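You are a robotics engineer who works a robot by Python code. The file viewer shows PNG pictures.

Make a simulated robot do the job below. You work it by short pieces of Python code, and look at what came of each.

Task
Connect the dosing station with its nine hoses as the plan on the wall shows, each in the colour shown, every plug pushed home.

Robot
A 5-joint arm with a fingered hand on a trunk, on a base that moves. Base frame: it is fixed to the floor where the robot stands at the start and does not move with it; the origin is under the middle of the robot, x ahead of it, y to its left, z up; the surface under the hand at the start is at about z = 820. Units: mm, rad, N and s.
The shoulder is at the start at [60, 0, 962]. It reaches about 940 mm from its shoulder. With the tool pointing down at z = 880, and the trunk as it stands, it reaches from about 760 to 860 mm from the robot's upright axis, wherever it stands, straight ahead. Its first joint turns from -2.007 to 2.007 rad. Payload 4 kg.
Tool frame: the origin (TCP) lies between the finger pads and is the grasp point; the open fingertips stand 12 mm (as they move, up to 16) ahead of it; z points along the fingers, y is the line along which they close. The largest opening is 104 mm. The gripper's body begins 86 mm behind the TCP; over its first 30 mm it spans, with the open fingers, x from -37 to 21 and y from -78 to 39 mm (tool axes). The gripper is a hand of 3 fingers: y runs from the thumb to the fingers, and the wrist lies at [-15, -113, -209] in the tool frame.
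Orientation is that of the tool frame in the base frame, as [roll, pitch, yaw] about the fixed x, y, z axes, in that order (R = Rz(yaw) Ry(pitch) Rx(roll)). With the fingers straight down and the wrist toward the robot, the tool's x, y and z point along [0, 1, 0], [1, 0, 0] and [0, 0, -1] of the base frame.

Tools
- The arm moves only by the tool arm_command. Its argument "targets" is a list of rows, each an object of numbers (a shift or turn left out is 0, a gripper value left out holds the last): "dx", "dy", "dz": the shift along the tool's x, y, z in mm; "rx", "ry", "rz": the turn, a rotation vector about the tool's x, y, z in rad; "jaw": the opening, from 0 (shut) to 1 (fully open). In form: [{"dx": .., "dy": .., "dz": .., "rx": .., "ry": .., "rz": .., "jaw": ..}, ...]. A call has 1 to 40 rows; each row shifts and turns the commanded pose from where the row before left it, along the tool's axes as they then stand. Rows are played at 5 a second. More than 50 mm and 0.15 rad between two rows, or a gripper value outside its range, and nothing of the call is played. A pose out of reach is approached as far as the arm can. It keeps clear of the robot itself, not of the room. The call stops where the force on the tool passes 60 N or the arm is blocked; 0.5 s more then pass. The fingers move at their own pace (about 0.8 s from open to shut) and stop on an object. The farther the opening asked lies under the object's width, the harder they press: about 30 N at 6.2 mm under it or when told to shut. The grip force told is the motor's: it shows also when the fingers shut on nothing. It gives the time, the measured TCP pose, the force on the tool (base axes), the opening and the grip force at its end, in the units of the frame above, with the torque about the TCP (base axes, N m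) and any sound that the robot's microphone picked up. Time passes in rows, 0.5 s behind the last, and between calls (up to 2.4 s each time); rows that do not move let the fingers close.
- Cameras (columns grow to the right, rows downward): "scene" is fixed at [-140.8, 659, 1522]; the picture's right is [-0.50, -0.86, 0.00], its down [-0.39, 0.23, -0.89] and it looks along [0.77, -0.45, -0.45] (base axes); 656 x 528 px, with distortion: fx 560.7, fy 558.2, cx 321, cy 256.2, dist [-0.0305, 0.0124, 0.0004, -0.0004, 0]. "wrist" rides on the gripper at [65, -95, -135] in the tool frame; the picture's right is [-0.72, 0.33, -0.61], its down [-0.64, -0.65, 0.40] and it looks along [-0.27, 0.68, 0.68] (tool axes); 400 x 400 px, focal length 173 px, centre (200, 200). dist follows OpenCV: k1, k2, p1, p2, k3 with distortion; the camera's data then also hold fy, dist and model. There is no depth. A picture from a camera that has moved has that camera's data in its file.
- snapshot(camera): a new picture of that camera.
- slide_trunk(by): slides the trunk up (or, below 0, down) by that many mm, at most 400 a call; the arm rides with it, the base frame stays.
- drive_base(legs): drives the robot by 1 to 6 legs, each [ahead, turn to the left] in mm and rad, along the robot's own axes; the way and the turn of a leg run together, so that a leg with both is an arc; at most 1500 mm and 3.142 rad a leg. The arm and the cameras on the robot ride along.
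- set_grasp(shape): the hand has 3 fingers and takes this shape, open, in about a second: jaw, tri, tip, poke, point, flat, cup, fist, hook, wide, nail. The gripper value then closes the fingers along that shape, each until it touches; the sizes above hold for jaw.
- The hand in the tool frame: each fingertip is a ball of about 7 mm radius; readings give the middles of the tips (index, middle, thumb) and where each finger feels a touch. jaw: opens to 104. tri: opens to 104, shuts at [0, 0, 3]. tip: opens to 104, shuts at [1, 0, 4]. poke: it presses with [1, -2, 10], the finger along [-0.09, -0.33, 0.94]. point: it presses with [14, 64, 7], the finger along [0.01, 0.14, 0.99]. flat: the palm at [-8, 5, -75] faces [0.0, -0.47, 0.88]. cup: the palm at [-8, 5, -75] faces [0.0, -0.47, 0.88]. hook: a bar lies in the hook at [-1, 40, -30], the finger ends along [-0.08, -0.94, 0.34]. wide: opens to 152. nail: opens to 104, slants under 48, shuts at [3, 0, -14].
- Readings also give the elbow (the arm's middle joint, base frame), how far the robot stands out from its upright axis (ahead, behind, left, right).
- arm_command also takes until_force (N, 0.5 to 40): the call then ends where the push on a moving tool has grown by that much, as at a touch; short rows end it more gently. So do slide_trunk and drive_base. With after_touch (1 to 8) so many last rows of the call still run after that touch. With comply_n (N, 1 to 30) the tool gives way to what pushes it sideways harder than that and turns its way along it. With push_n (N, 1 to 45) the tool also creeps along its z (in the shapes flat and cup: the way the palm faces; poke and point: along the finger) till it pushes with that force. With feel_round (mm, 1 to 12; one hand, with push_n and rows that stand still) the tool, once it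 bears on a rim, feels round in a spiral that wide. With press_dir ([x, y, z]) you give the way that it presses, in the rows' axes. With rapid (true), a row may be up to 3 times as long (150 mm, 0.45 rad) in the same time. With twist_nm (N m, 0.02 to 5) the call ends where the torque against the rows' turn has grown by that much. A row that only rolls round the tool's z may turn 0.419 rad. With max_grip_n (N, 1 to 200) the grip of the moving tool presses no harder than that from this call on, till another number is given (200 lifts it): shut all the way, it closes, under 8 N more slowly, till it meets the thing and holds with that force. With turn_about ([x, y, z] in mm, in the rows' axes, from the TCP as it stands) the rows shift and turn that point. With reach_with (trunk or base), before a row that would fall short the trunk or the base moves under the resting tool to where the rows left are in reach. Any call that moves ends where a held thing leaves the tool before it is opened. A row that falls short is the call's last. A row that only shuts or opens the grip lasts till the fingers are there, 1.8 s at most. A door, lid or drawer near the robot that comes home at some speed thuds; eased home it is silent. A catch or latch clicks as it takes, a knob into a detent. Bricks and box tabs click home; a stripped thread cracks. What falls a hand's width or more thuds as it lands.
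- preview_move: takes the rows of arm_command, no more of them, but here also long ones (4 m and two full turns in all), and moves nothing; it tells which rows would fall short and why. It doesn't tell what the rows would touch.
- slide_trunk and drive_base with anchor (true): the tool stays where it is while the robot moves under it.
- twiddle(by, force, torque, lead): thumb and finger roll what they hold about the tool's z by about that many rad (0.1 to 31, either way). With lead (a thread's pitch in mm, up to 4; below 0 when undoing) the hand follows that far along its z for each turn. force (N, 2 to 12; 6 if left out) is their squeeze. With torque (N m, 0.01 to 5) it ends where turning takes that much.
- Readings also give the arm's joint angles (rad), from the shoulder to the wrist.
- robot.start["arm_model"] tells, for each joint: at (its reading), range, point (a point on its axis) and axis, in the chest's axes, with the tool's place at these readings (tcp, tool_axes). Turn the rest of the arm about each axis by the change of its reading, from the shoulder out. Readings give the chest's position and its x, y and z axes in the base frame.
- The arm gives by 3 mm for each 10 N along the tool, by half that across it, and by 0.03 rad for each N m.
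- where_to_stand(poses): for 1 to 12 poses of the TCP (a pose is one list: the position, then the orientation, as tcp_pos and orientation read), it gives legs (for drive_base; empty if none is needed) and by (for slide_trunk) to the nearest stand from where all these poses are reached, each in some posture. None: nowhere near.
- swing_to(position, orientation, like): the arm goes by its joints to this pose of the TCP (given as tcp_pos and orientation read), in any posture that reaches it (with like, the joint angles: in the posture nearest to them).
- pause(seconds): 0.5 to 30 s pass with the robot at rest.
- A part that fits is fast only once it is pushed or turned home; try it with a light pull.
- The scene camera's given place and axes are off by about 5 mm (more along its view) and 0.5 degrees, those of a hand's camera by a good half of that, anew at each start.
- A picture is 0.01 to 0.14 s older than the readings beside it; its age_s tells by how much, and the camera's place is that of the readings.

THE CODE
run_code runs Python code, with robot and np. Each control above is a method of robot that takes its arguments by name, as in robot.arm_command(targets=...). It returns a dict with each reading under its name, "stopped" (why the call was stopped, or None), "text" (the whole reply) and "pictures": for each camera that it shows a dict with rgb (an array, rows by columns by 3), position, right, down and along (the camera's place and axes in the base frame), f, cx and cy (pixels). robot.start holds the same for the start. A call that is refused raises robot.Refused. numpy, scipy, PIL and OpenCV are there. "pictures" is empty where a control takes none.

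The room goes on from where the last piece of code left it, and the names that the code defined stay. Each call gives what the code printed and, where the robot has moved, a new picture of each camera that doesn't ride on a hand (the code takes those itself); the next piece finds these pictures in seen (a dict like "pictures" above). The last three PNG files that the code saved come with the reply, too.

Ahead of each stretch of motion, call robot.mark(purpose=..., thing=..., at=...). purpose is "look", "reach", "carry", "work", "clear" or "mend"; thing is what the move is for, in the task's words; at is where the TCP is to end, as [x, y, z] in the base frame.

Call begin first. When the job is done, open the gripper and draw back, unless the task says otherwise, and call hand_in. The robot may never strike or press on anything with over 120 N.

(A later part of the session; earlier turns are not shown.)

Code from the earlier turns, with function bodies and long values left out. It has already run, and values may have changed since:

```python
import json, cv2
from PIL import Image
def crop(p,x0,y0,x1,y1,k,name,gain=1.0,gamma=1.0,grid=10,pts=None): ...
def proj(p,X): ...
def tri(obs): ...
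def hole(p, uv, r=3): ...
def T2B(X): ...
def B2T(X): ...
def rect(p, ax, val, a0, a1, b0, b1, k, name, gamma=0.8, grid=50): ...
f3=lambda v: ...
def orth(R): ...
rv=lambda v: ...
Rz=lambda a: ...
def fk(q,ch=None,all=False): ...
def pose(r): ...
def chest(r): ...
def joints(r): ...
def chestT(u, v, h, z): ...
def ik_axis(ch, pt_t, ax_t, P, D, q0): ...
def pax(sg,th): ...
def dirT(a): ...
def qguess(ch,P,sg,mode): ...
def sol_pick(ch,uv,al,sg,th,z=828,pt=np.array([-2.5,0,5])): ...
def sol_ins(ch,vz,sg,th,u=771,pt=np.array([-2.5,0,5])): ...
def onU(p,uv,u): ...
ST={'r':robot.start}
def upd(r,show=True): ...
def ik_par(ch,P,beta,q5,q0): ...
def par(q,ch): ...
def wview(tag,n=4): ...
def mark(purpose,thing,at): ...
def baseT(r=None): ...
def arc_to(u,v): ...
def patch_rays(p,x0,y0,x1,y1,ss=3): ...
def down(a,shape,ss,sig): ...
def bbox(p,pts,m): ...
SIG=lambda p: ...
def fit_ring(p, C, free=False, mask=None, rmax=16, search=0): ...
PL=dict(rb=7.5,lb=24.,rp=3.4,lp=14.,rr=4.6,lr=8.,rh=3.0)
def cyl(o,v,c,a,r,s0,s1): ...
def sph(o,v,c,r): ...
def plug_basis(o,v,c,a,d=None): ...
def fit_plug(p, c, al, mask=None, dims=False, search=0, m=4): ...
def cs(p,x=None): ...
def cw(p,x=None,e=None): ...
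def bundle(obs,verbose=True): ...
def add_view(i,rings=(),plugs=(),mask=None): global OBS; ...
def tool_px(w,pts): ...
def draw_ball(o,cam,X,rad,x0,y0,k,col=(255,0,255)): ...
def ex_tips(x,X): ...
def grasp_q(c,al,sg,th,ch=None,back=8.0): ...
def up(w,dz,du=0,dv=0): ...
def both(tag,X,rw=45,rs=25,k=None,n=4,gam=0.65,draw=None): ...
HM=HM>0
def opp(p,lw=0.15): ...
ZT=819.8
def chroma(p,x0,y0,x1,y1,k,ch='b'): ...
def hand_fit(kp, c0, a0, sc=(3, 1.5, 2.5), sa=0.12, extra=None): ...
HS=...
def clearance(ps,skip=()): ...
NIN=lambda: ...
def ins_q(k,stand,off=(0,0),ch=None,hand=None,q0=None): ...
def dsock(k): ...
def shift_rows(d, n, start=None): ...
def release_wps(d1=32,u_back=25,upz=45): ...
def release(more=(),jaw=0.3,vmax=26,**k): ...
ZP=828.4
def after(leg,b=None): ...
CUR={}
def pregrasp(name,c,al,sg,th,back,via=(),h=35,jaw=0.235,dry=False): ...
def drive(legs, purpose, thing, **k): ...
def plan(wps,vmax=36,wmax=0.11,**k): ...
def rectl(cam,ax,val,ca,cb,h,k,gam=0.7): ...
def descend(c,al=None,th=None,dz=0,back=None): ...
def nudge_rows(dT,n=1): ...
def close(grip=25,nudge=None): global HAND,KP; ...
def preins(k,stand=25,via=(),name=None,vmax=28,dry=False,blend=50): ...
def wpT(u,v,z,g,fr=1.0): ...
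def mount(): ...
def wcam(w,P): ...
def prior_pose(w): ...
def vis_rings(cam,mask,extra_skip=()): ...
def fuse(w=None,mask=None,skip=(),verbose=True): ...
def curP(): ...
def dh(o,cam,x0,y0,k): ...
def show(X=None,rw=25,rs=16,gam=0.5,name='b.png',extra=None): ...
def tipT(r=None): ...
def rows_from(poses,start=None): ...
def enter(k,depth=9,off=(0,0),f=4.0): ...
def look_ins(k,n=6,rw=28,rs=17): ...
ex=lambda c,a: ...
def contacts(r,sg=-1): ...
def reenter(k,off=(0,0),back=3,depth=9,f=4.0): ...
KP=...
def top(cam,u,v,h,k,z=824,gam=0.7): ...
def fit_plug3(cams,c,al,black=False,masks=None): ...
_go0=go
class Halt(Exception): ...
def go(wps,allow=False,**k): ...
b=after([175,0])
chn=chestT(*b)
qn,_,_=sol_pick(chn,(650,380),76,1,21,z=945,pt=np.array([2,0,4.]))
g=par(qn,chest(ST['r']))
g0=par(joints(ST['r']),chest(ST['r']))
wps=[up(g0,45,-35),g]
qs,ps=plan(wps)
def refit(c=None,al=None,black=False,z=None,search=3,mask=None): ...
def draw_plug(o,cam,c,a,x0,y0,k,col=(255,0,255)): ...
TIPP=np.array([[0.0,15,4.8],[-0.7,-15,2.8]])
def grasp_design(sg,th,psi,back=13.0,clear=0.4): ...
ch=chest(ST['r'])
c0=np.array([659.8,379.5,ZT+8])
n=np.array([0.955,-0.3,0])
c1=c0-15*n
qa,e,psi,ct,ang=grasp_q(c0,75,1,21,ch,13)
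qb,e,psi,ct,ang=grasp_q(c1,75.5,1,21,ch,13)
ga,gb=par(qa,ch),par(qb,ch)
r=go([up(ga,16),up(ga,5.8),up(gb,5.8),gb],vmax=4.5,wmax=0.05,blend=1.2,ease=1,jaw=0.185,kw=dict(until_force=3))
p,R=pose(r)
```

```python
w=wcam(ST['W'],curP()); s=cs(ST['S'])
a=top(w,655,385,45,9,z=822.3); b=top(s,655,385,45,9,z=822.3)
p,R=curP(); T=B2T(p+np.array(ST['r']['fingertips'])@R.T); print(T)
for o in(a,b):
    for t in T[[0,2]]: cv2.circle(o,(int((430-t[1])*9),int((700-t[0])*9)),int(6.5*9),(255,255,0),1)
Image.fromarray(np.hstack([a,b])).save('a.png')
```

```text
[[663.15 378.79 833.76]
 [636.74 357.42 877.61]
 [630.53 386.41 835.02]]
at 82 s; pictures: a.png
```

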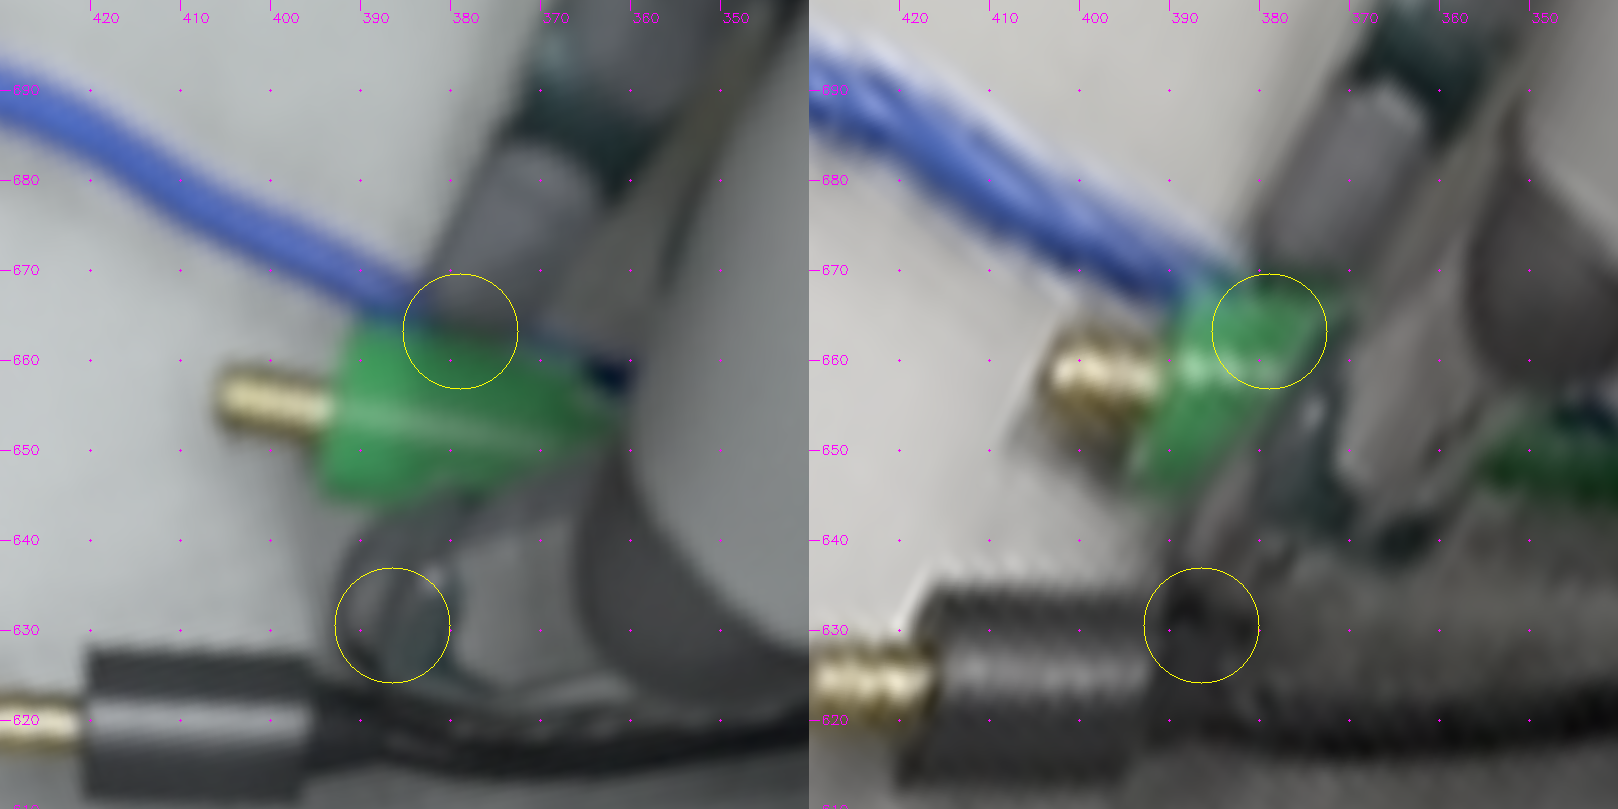

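```python
ch=chest(ST['r']); best=None
for al in np.arange(77,83,0.5):
    q,e,psi=sol_pick(ch,(649.0,382.0),al,1,21,z=829.1,pt=np.array([0,0,5.6])); p,R=fk(q,ch)
    ei=(p+R@np.array([-3.5,18,12.0]))[2]; et=(p+R@np.array([-3.5,-20.5,11.8]))[2]
    print(al,round(psi,1),round(ei,1),round(et,1),B2T(p+np.array(ST['r']['fingertips'])[[0,2]]@R.T).ravel())
```

```text
77.0 2.9 822.8 821.0 [665.11 378.06 831.88 632.27 384.76 831.06]
77.5 4.0 823.1 820.6 [665.08 378.21 832.21 632.21 384.62 830.72]
78.0 5.2 823.5 820.2 [665.05 378.37 832.57 632.16 384.48 830.36]
78.5 6.5 824.0 819.8 [665.   378.53 832.94 632.12 384.34 829.98]
79.0 7.9 824.4 819.3 [664.93 378.68 833.33 632.08 384.19 829.57]
79.5 9.3 824.9 818.8 [664.85 378.84 833.74 632.06 384.05 829.14]
80.0 10.9 825.4 818.3 [664.75 379.01 834.18 632.05 383.9  828.67]
80.5 12.6 826.0 817.8 [664.62 379.17 834.64 632.05 383.75 828.17]
81.0 14.4 826.6 817.2 [664.46 379.33 835.14 632.07 383.59 827.64]
81.5 16.4 827.2 816.6 [664.27 379.5  835.68 632.12 383.44 827.06]
82.0 18.5 828.0 815.9 [664.04 379.67 836.25 632.19 383.28 826.42]
82.5 20.9 828.8 815.2 [663.75 379.84 836.88 632.31 383.11 825.73]
at 82 s; pictures: none, as the robot has not moved
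```

```python
q,e,psi=sol_pick(ch,(648.8,382.0),78.8,1,21,z=829.3,pt=np.array([0,0,5.6])); g=par(q,ch)
qs,ps=plan([g],vmax=3,wmax=0.05,ease=1); rows=rows_from(ps)+[{},dict(jaw=0.0),{}]
mark('reach',CUR['name'],g[:3]); r=upd(robot.arm_command(targets=rows,max_grip_n=30))
HAND=dict(c=np.array([0,0,5.6]),a=pax(1,21))
both('grip gL',T2B([649,382,829]),n=3); fuse(); show(rw=30,rs=20)
```

```text
t 84.4 stop None tcpT [647.24 383.19 835.6 ] F_T [ 0.65 -1.01 -0.2 ] Tq [ 0.02 -0.02 -0.01] w 5.9 gf 30.1 tips [[0.9, 10.5, 3.6], [-8.0, -3.1, -54.1], [0.0, -13.5, 3.1]] q [ 1.15  0.57  2.14 -0.41  0.5 ] base [ 95.22 185.01] 77.1 cz 1049.2 {'mean force': [0.17, 0.13, 0.43], 'touch': [[1.4, 6.6, 4.7], None, [-0.2, -8.9, 3.5]], "joints allow a turn about the tool's z of": [0.0, 0.0]}
fuse ['WC', 'KITCHEN', 'SINKS'] shift [-0.04  0.17  0.95] res [-0.1 -0.2  0.  -0.   0.   0.1] vs reading [-0.17 -2.02  0.58]
at 84 s; pictures: scene, a.png, b.png
```

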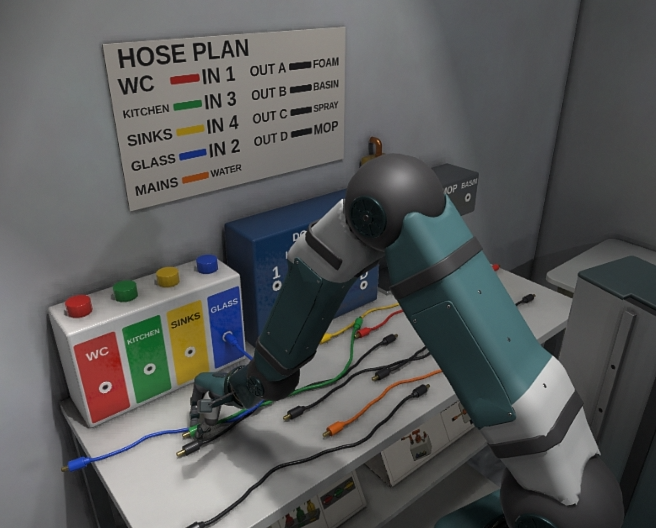

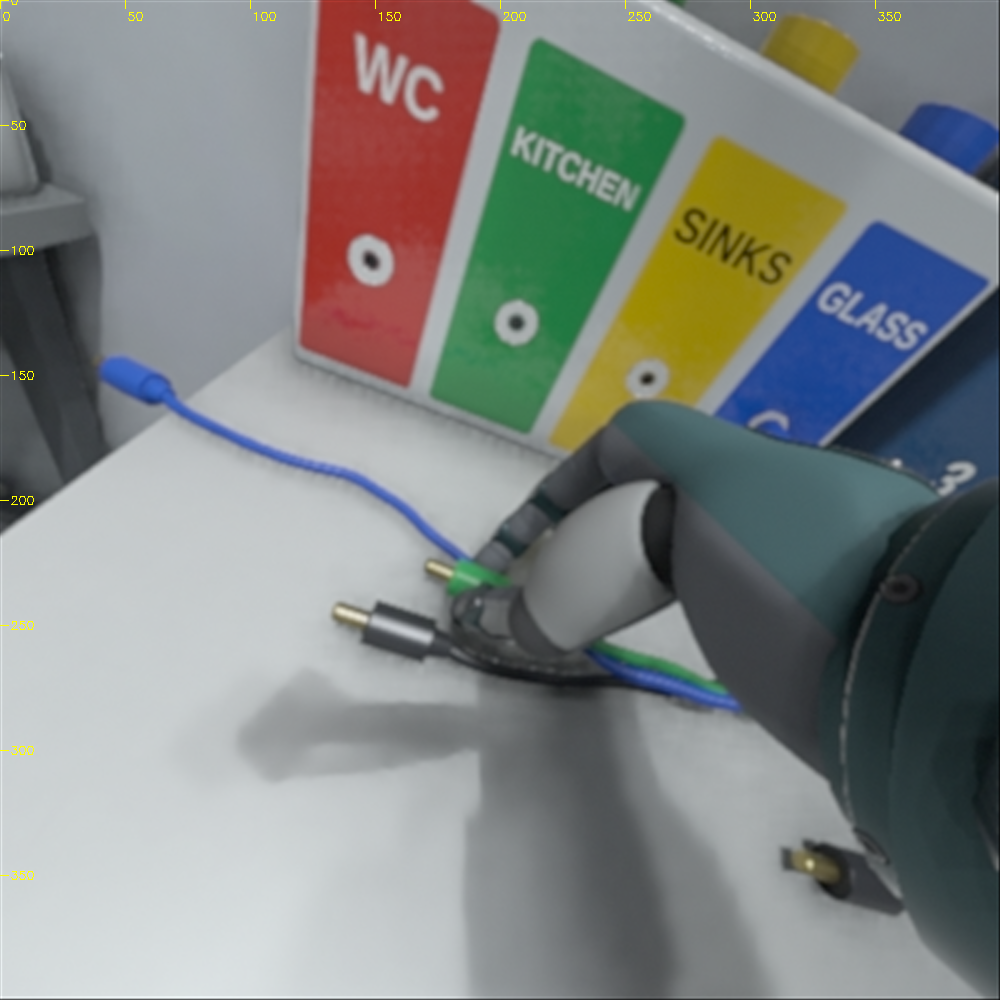

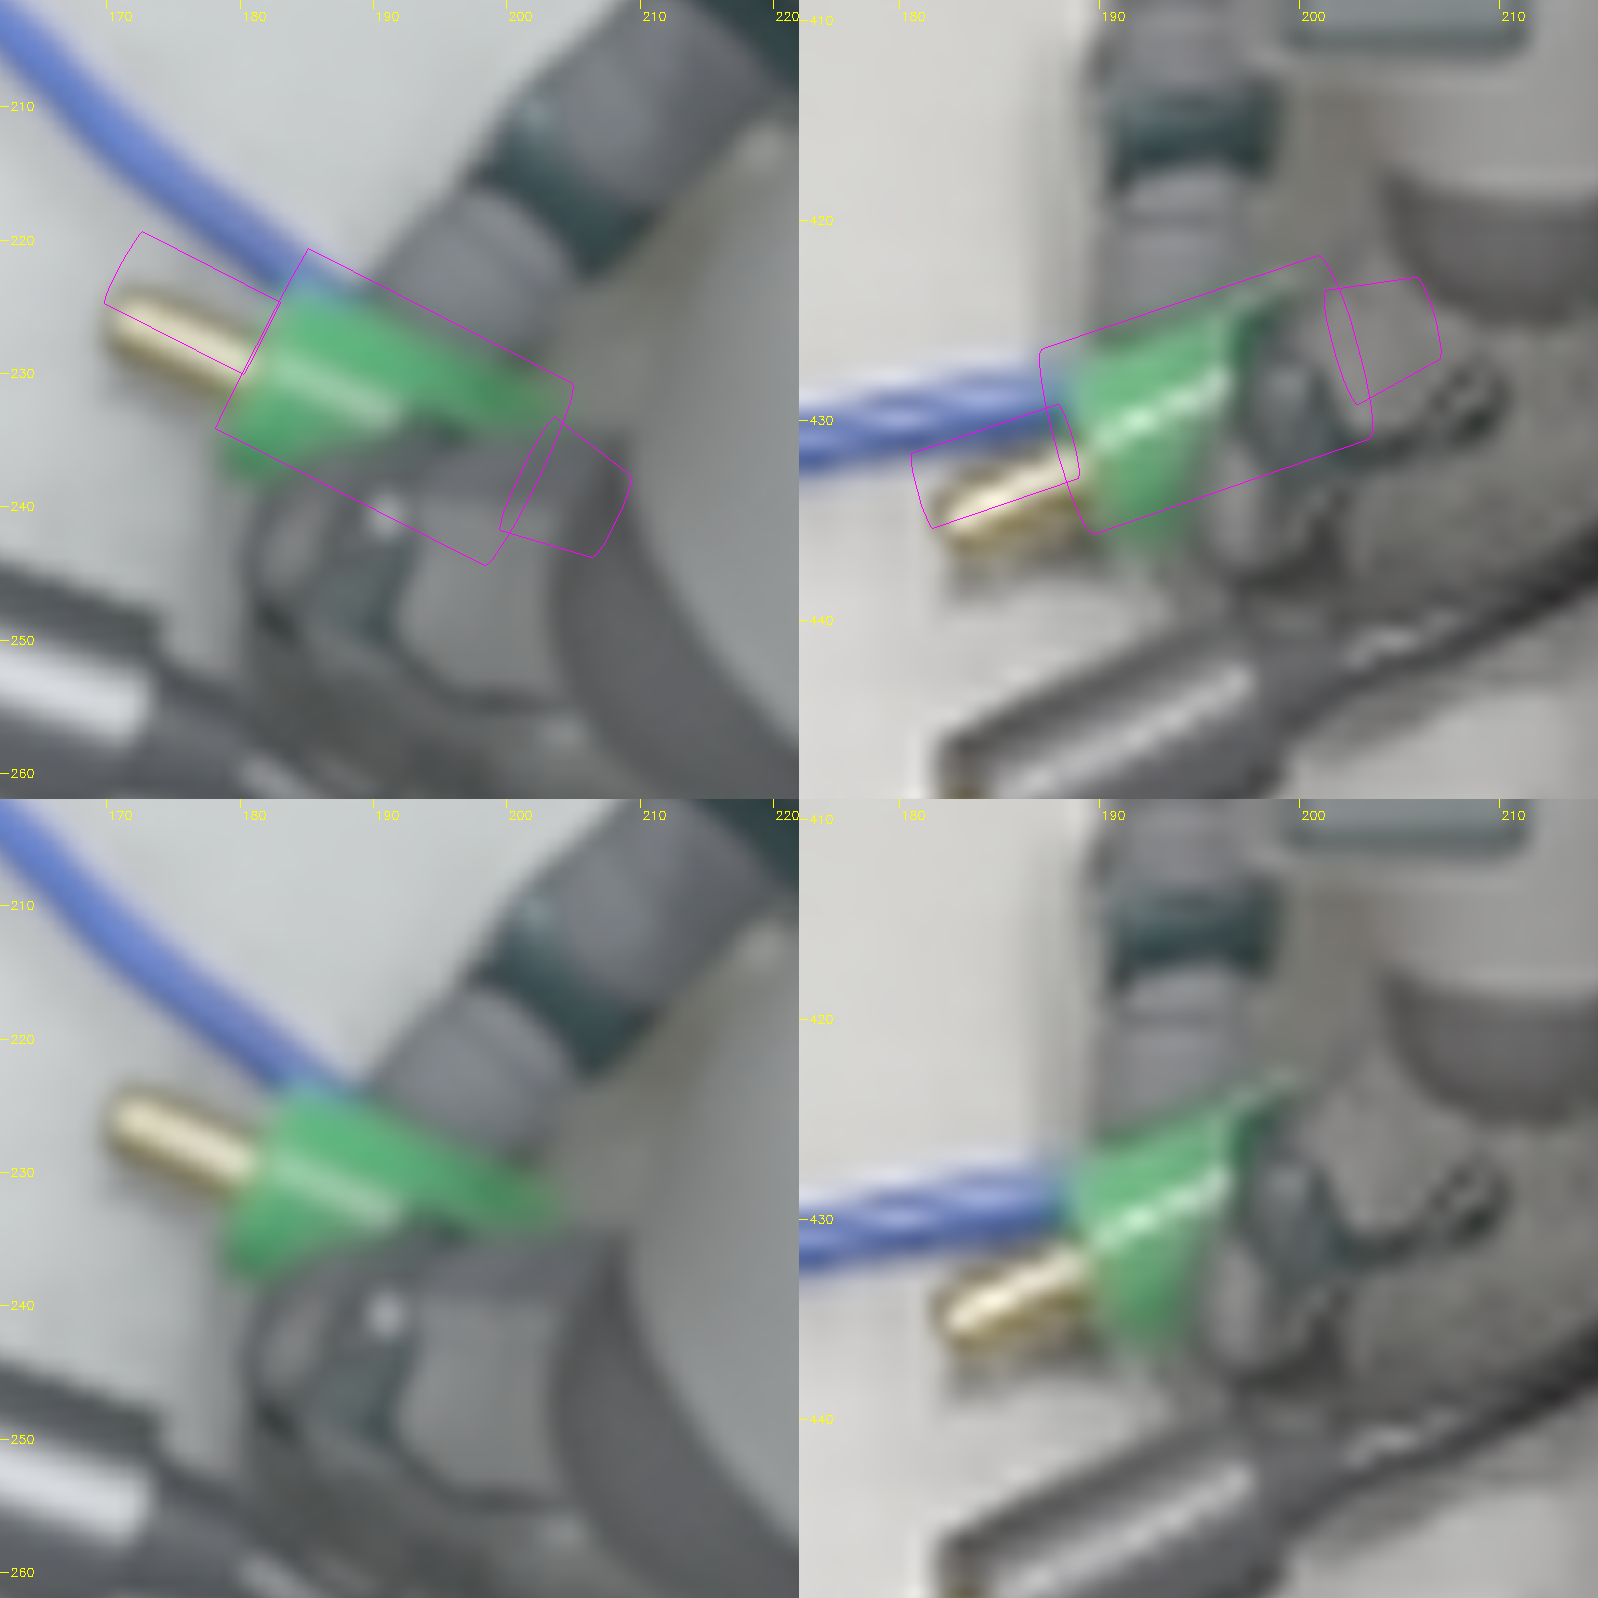

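```python
def kp_fit(wk=(),sk=(),prior=None,sc=(2.5,1.2,2.0),sa=0.15,keep=False):
    global HAND,KP
    P=curP(); w=wcam(ST['W'],P); s=cs(ST['S'])
    KP=(KP if keep else [])+[(w,P,a,uv,sg) for a,uv,sg in wk]+[(s,P,a,uv,sg) for a,uv,sg in sk]
    T=np.array(ST['r']['fingertips'])[[0,2]]
    def ex(c,a):
        d=T-c; d=d-np.outer(d@a,a); n_=np.linalg.norm(d,axis=1); return [(n_[0]-n_[1])/1.5]
    H=prior or HAND; HAND=hand_fit(KP,H['c'],H['a'],sc=sc,sa=sa,extra=ex); return HAND
kp_fit([(24.3,(170.2,225.8),0.4),(12,(180.9,229.9),0.5)],[(24.3,(182.4,435.0),0.4),(12,(189.5,431.8),0.5)])
g0=par(joints(ST['r']),chest(ST['r']))
preins('KITCHEN',20,via=[up(g0,35),lambda g:wpT(690,395,900,g,0.75)],name='green hose, left plug to KITCHEN',blend=25)
```

```text
c [-0.61 -1.26  5.46] a [ 0.93 -0.14  0.34] theta 19.7 yaw -8.2 tip [23.58 -4.97 14.24] res [ 0.  -0.4  0.5 -0.4  0.4  0.5 -0.3  0.6 -0.3] sd [0.32 0.59 1.3  0.06 0.09]
[1.13 0.68 1.47 0.8  2.12] [722.19 398.   898.87]
20 clear {} home {'can': (1.9, 8)}
20 rows max 14.8 0.107 every row is in reach
t 85.6 stop stopped in row 4: the held thing left the tool; the commanded pose is now the measured one tcpT [648.93 381.01 860.1 ] F_T [-0.85 -0.27  0.  ] Tq [-0.04  0.02 -0.03] w 0.0 gf 30.2 tips [[1.2, 5.0, 3.7], [-9.7, -3.9, -48.2], [-1.3, -6.2, 3.5]] q [ 1.15  0.5   2.14 -0.33  0.54] base [ 95.22 185.01] 77.1 cz 1049.2 {"joints allow a turn about the tool's z of": [0.0, 0.0], 'stopped in row 4': 'the held thing left the tool; the commanded pose is now the measured one'}
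  err [-73.26 -16.99 -38.77] [-663.6 -643.8 1383.4]
Traceback (most recent call last):
  File "code58", line 12, in <module>
    preins('KITCHEN',20,via=[up(g0,35),lambda g:wpT(690,395,900,g,0.75)],name='green hose, left plug to KITCHEN',blend=25)
    ~~~~~~^^^^^^^^^^^^^^^^^^^^^^^^^^^^^^^^^^^^^^^^^^^^^^^^^^^^^^^^^^^^^^^^^^^^^^^^^^^^^^^^^^^^^^^^^^^^^^^^^^^^^^^^^^^^^^^^
  File "code40", line 11, in preins
    mark('carry',name or CUR['name']+' to '+k,g[:3]); r=go(wp,vmax=vmax,blend=blend); print(tipT(),SK[k])
                                                        ~~^^^^^^^^^^^^^^^^^^^^^^^^^^
  File "code52", line 6, in go
    if isinstance(r,dict) and r['stopped'] and not allow and 'as much as was asked' not in r['stopped']: raise Halt(r['stopped'])
                                                                                                         ^^^^^^^^^^^^^^^^^^^^^^^^
Halt: stopped in row 4: the held thing left the tool; the commanded pose is now the measured one
at 86 s; pictures: scene
```

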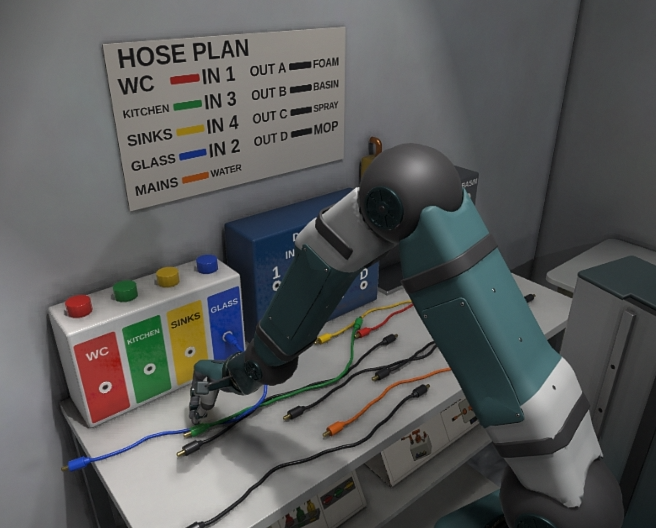

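```python
both('slip gL',T2B([650,380,829]),n=4,rw=50,rs=25); fuse()
w=wcam(ST['W'],curP()); s=cs(ST['S'])
Image.fromarray(np.hstack([top(w,655,375,55,7,z=823),top(s,655,375,55,7,z=823)])).save('c.png')
```

```text
fuse ['WC', 'KITCHEN', 'SINKS'] shift [-0.14  0.01  0.49] res [-0.  -0.2 -0.  -0.   0.1  0.2] vs reading [-0.16 -0.41  0.49]
at 86 s; pictures: b.png, a.png, c.png
```

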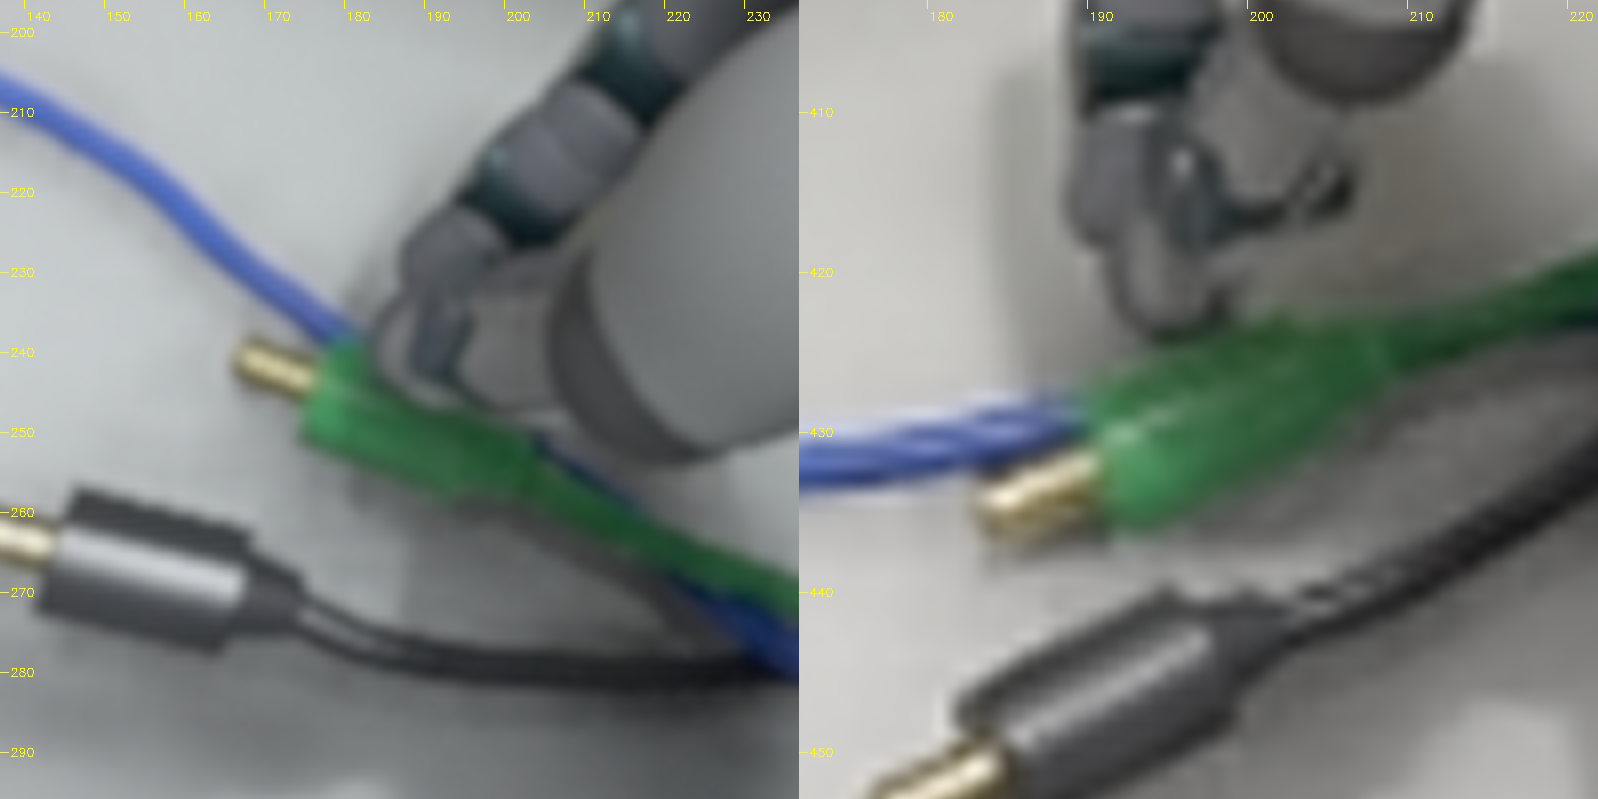

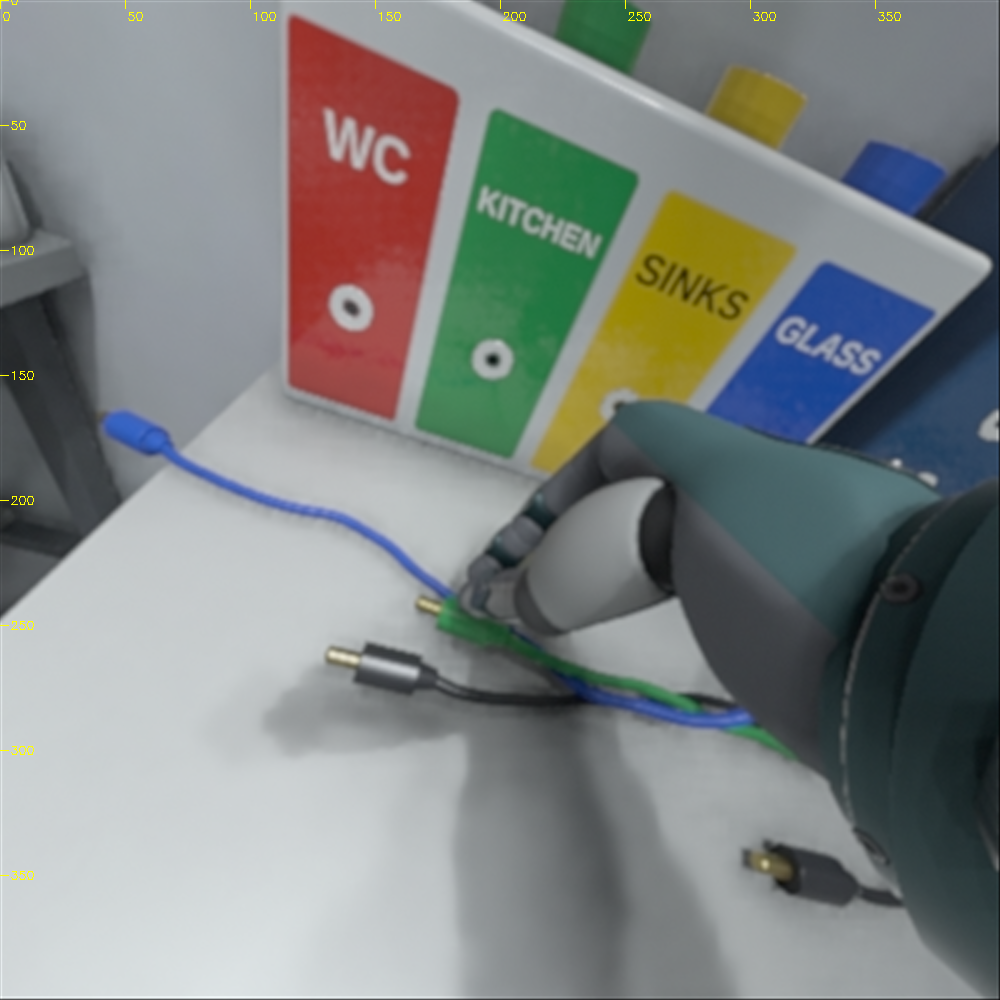

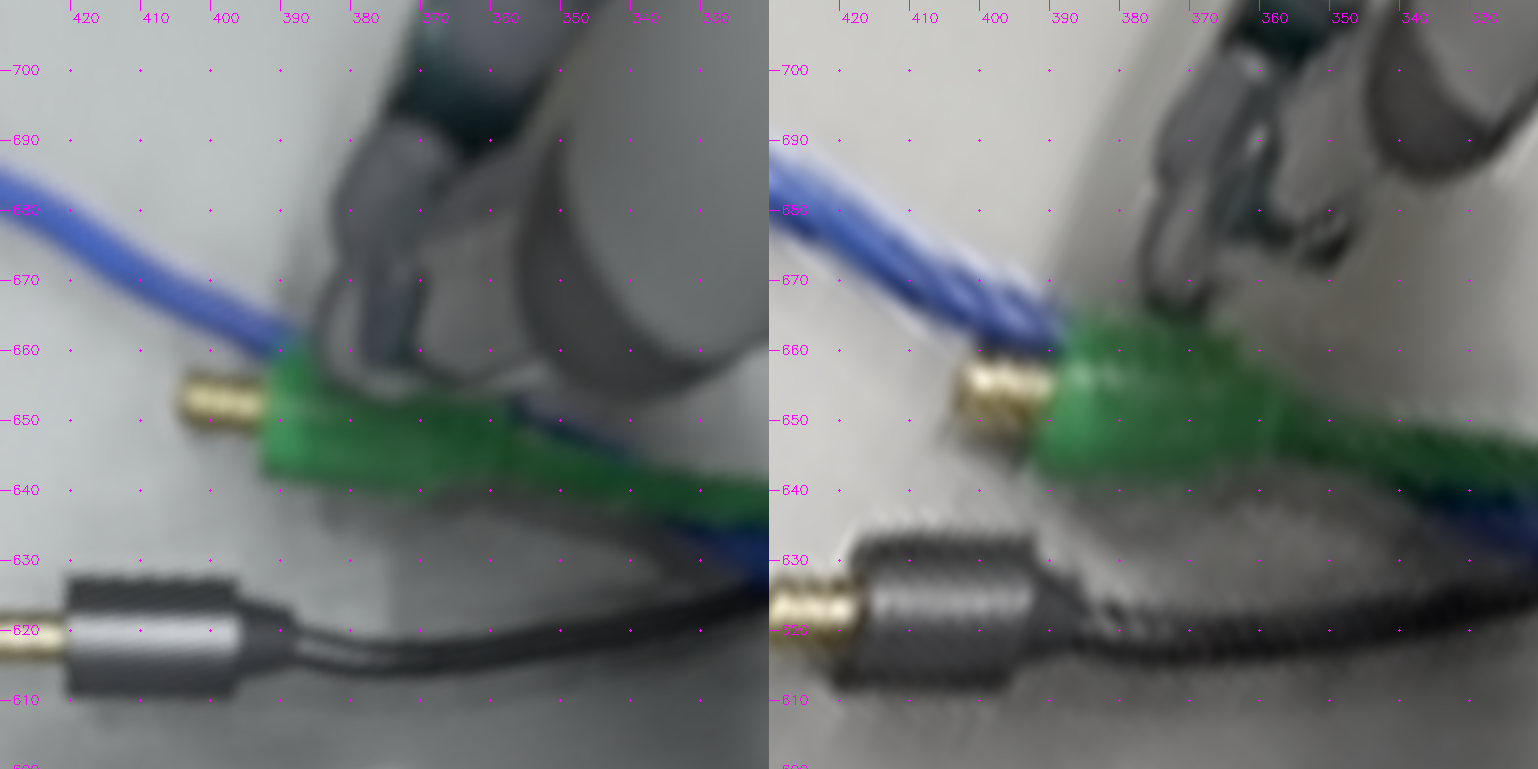

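```python
ch=chest(ST['r'])
def pose_psi(uvz,th,sg=1,psi=0.0,pt=np.array([0,0,0.]),al0=76,ch=None):
    ch=ch or chest(ST['r']); al=al0
    for it in range(5):
        q,e,p1=sol_pick(ch,uvz[:2],al,sg,th,z=uvz[2],pt=pt); _,_,p2=sol_pick(ch,uvz[:2],al+0.3,sg,th,z=uvz[2],pt=pt)
        al+=np.clip((psi-p1)/(p2-p1)*0.3,-6,6)
    q,e,p1=sol_pick(ch,uvz[:2],al,sg,th,z=uvz[2],pt=pt); return q,al,p1
end=np.array([-3.5,0,12.3])
qa,al,_=pose_psi([660,422,ZT+0.9],20,pt=end); qb,al2,_=pose_psi([692,408,ZT+0.9],20,pt=end); print(al,al2)
ga,gb=par(qa,ch),par(qb,ch); g0=par(joints(ST['r']),ch)
mark('mend','blue hose: move it off the green plug',gb[:3])
r=go([up(ga,22),ga,gb],vmax=8,wmax=0.06,blend=1.5,ease=1,kw=dict(until_force=3.5))
q,al,_=pose_psi([650,384,885],20); print(al)
r=go([up(par(joints(ST['r']),ch),20,-3),par(q,ch)],vmax=20,blend=10,ease=2)
r=upd(robot.set_grasp(shape='nail'))
both('swept',T2B([650,380,829]),n=4,rw=60,rs=40); fuse(mask=HM)
w=wcam(ST['W'],curP()); s=cs(ST['S'])
Image.fromarray(np.hstack([top(w,665,385,60,7,z=823),top(s,665,385,60,7,z=823)])).save('c.png')
```

```text
80.48047653306308 78.42930204152725
14 rows max 7.5 0.022 every row is in reach
t 90.1 stop None tcpT [692.64 407.13 831.7 ] F_T [-0.52 -0.12 -0.1 ] Tq [-0.02 -0.04  0.02] w 0.0 gf 30.4 tips [[5.2, -14.6, -4.2], [-9.0, 0.1, -56.3], [-5.6, 8.6, -4.2]] q [ 1.12  0.66  1.88 -0.12  0.55] base [ 95.22 185.01] 77.1 cz 1049.2 {"joints allow a turn about the tool's z of": [0.0, 0.0]}
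  err [ 0.82  0.03 -1.76] [ 0.8  4.2 -1.9]
77.08652877252813
6 rows max 17.9 0.008 every row is in reach
t 91.6 stop None tcpT [649.18 383.3  887.5 ] F_T [0.31 0.05 0.7 ] Tq [0.02 0.01 0.01] w 0.0 gf 29.8 tips [[5.2, -14.6, -4.2], [-9.0, 0.1, -56.3], [-5.6, 8.6, -4.2]] q [ 1.15  0.44  2.06 -0.09  0.54] base [ 95.22 185.01] 77.1 cz 1049.2 {"joints allow a turn about the tool's z of": [0.0, 0.0]}
  err [-0.83 -0.8   2.5 ] [-4.2 -4.5  2.9]
t 92.5 stop None tcpT [649.59 383.33 887.5 ] F_T [-0.05  0.31 -0.4 ] Tq [ 0.01 -0.04 -0.01] w 94.7 gf 0.0 tips [[0.3, 51.3, 4.8], [-9.2, -3.1, -49.8], [-2.6, -51.3, 4.4]] q [ 1.15  0.44  2.06 -0.09  0.54] base [ 95.22 185.01] 77.1 cz 1049.2 {}
fuse ['WC', 'KITCHEN'] shift [-0.01 -0.06  0.15] res [-0.  -0.1  0.1  0.1] vs reading [-0.1  -0.83 -0.71]
at 93 s; pictures: scene, b.png, a.png, c.png
```

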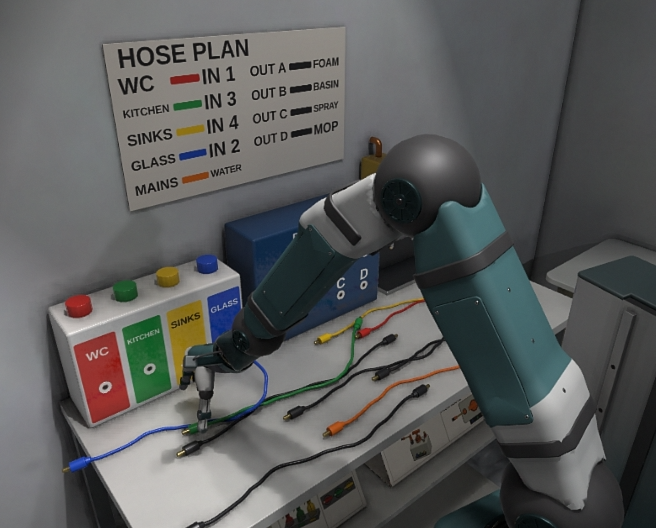

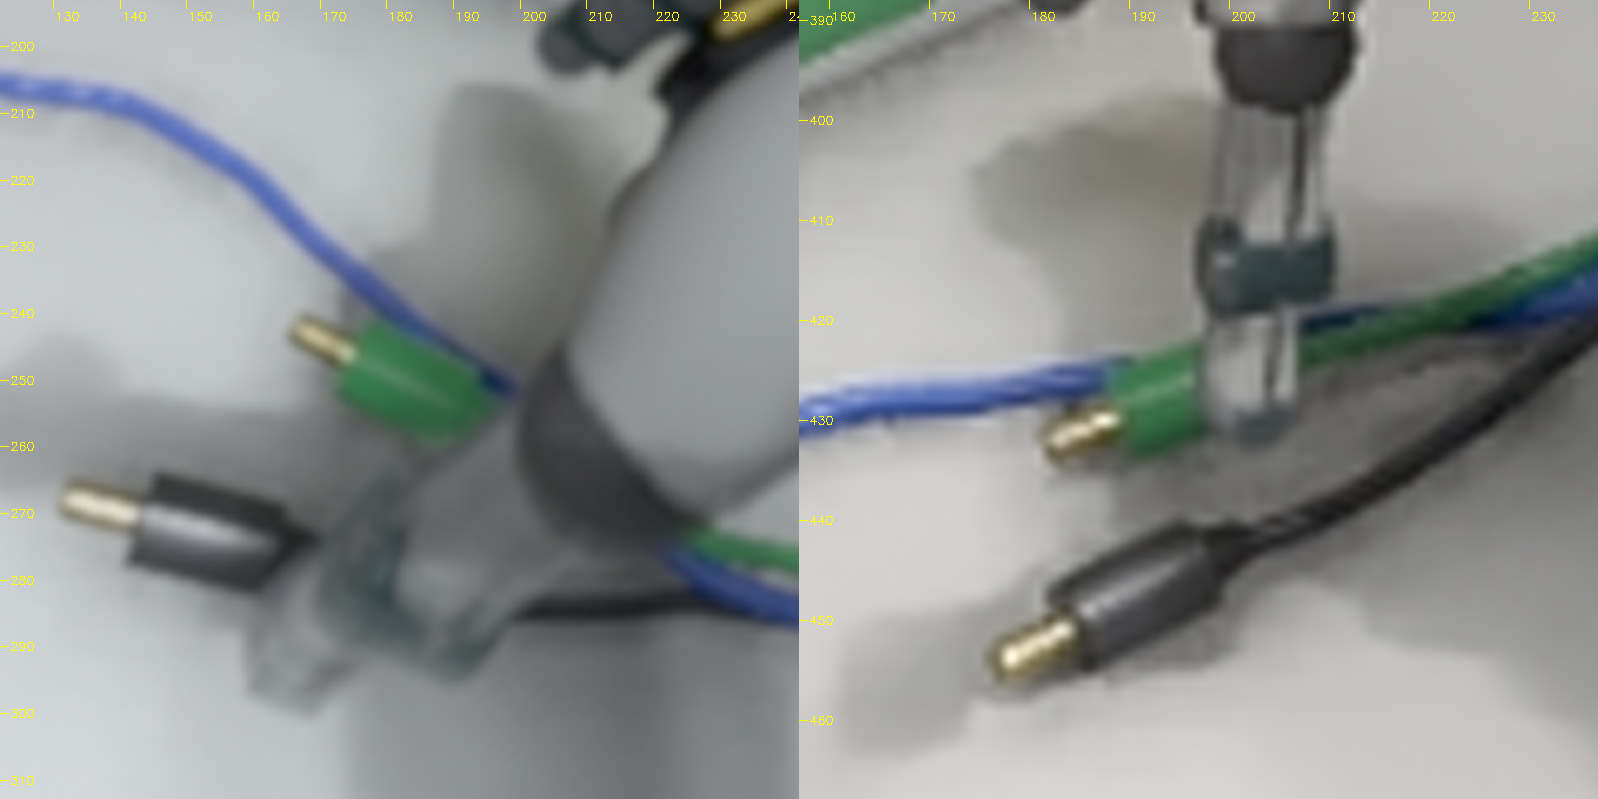

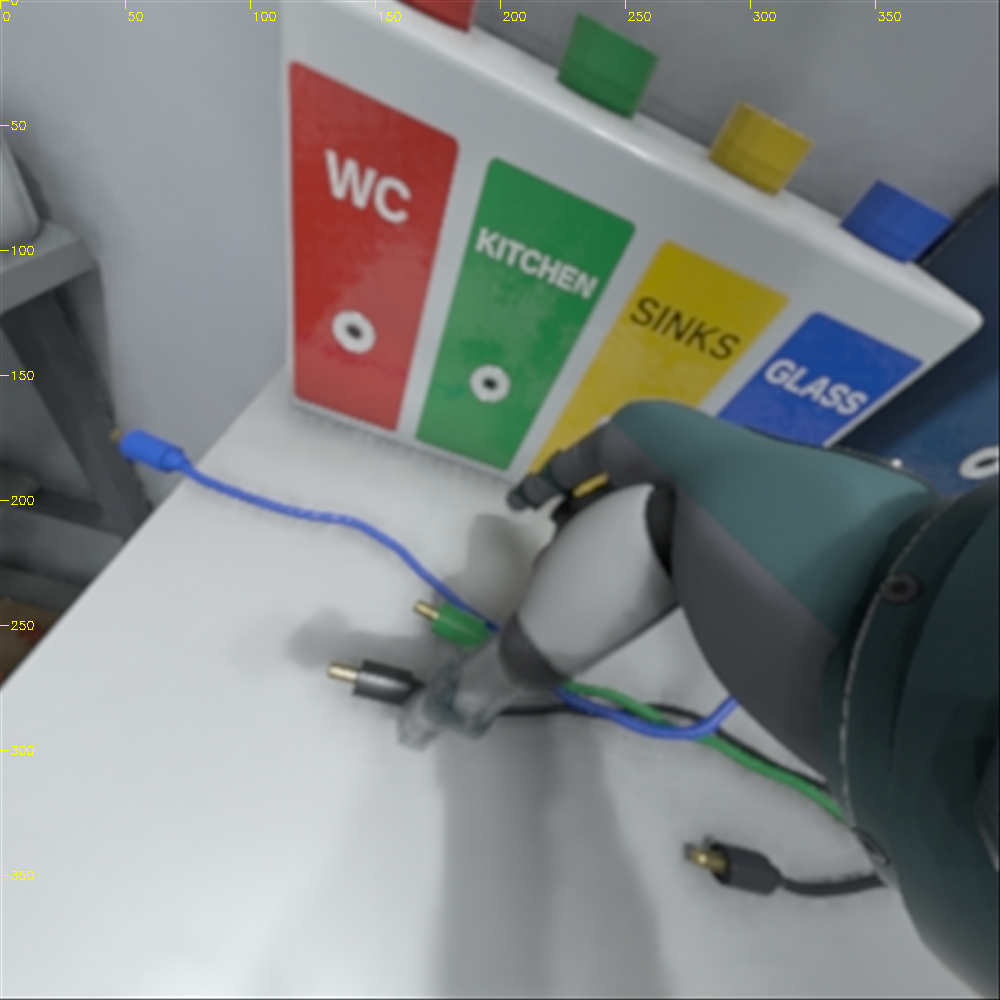

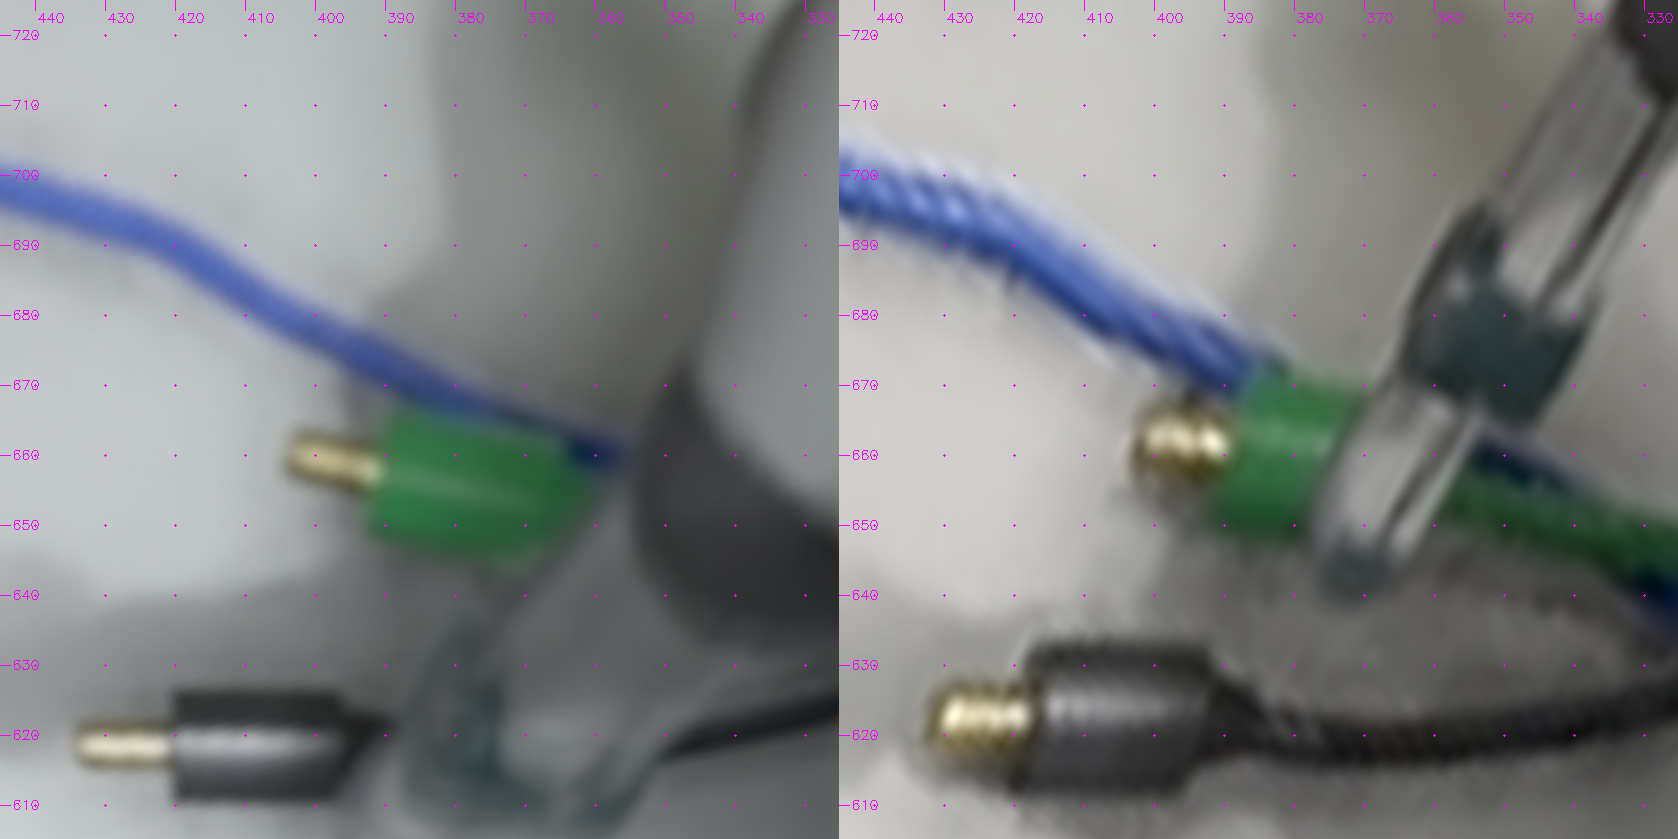

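```python
ch=chest(ST['r'])
q,al,_=pose_psi([657,408,858],19); print(al)
mark('reach','green hose, left plug',fk(q,ch)[0])
r=go([par(q,ch)],vmax=10,ease=1,jaw=0.27)
both('nail',pose(r)[0],n=4,rw=50,rs=30); fuse(mask=HM)
```

```text
80.40235230208508
5 rows max 9.5 0.014 every row is in reach
t 94.8 stop None tcpT [657.3  410.88 858.  ] F_T [-0.14  0.43  0.3 ] Tq [ 0.01 -0.01  0.  ] w 31.6 gf 15.7 tips [[2.1, 22.4, -14.3], [-9.4, -4.1, -47.0], [2.2, -24.5, -14.7]] q [ 1.11  0.54  2.   -0.11  0.53] base [ 95.22 185.01] 77.1 cz 1049.2 {"joints allow a turn about the tool's z of": [0.0, 0.0]}
  err [0.3  2.88 0.  ] [ 7.2  4.1 -6. ]
fuse ['WC', 'KITCHEN'] shift [0.11 0.12 0.27] res [-0.1  0.   0.1 -0.1] vs reading [-0.16 -0.53  0.11]
at 95 s; pictures: scene, b.png, a.png
```

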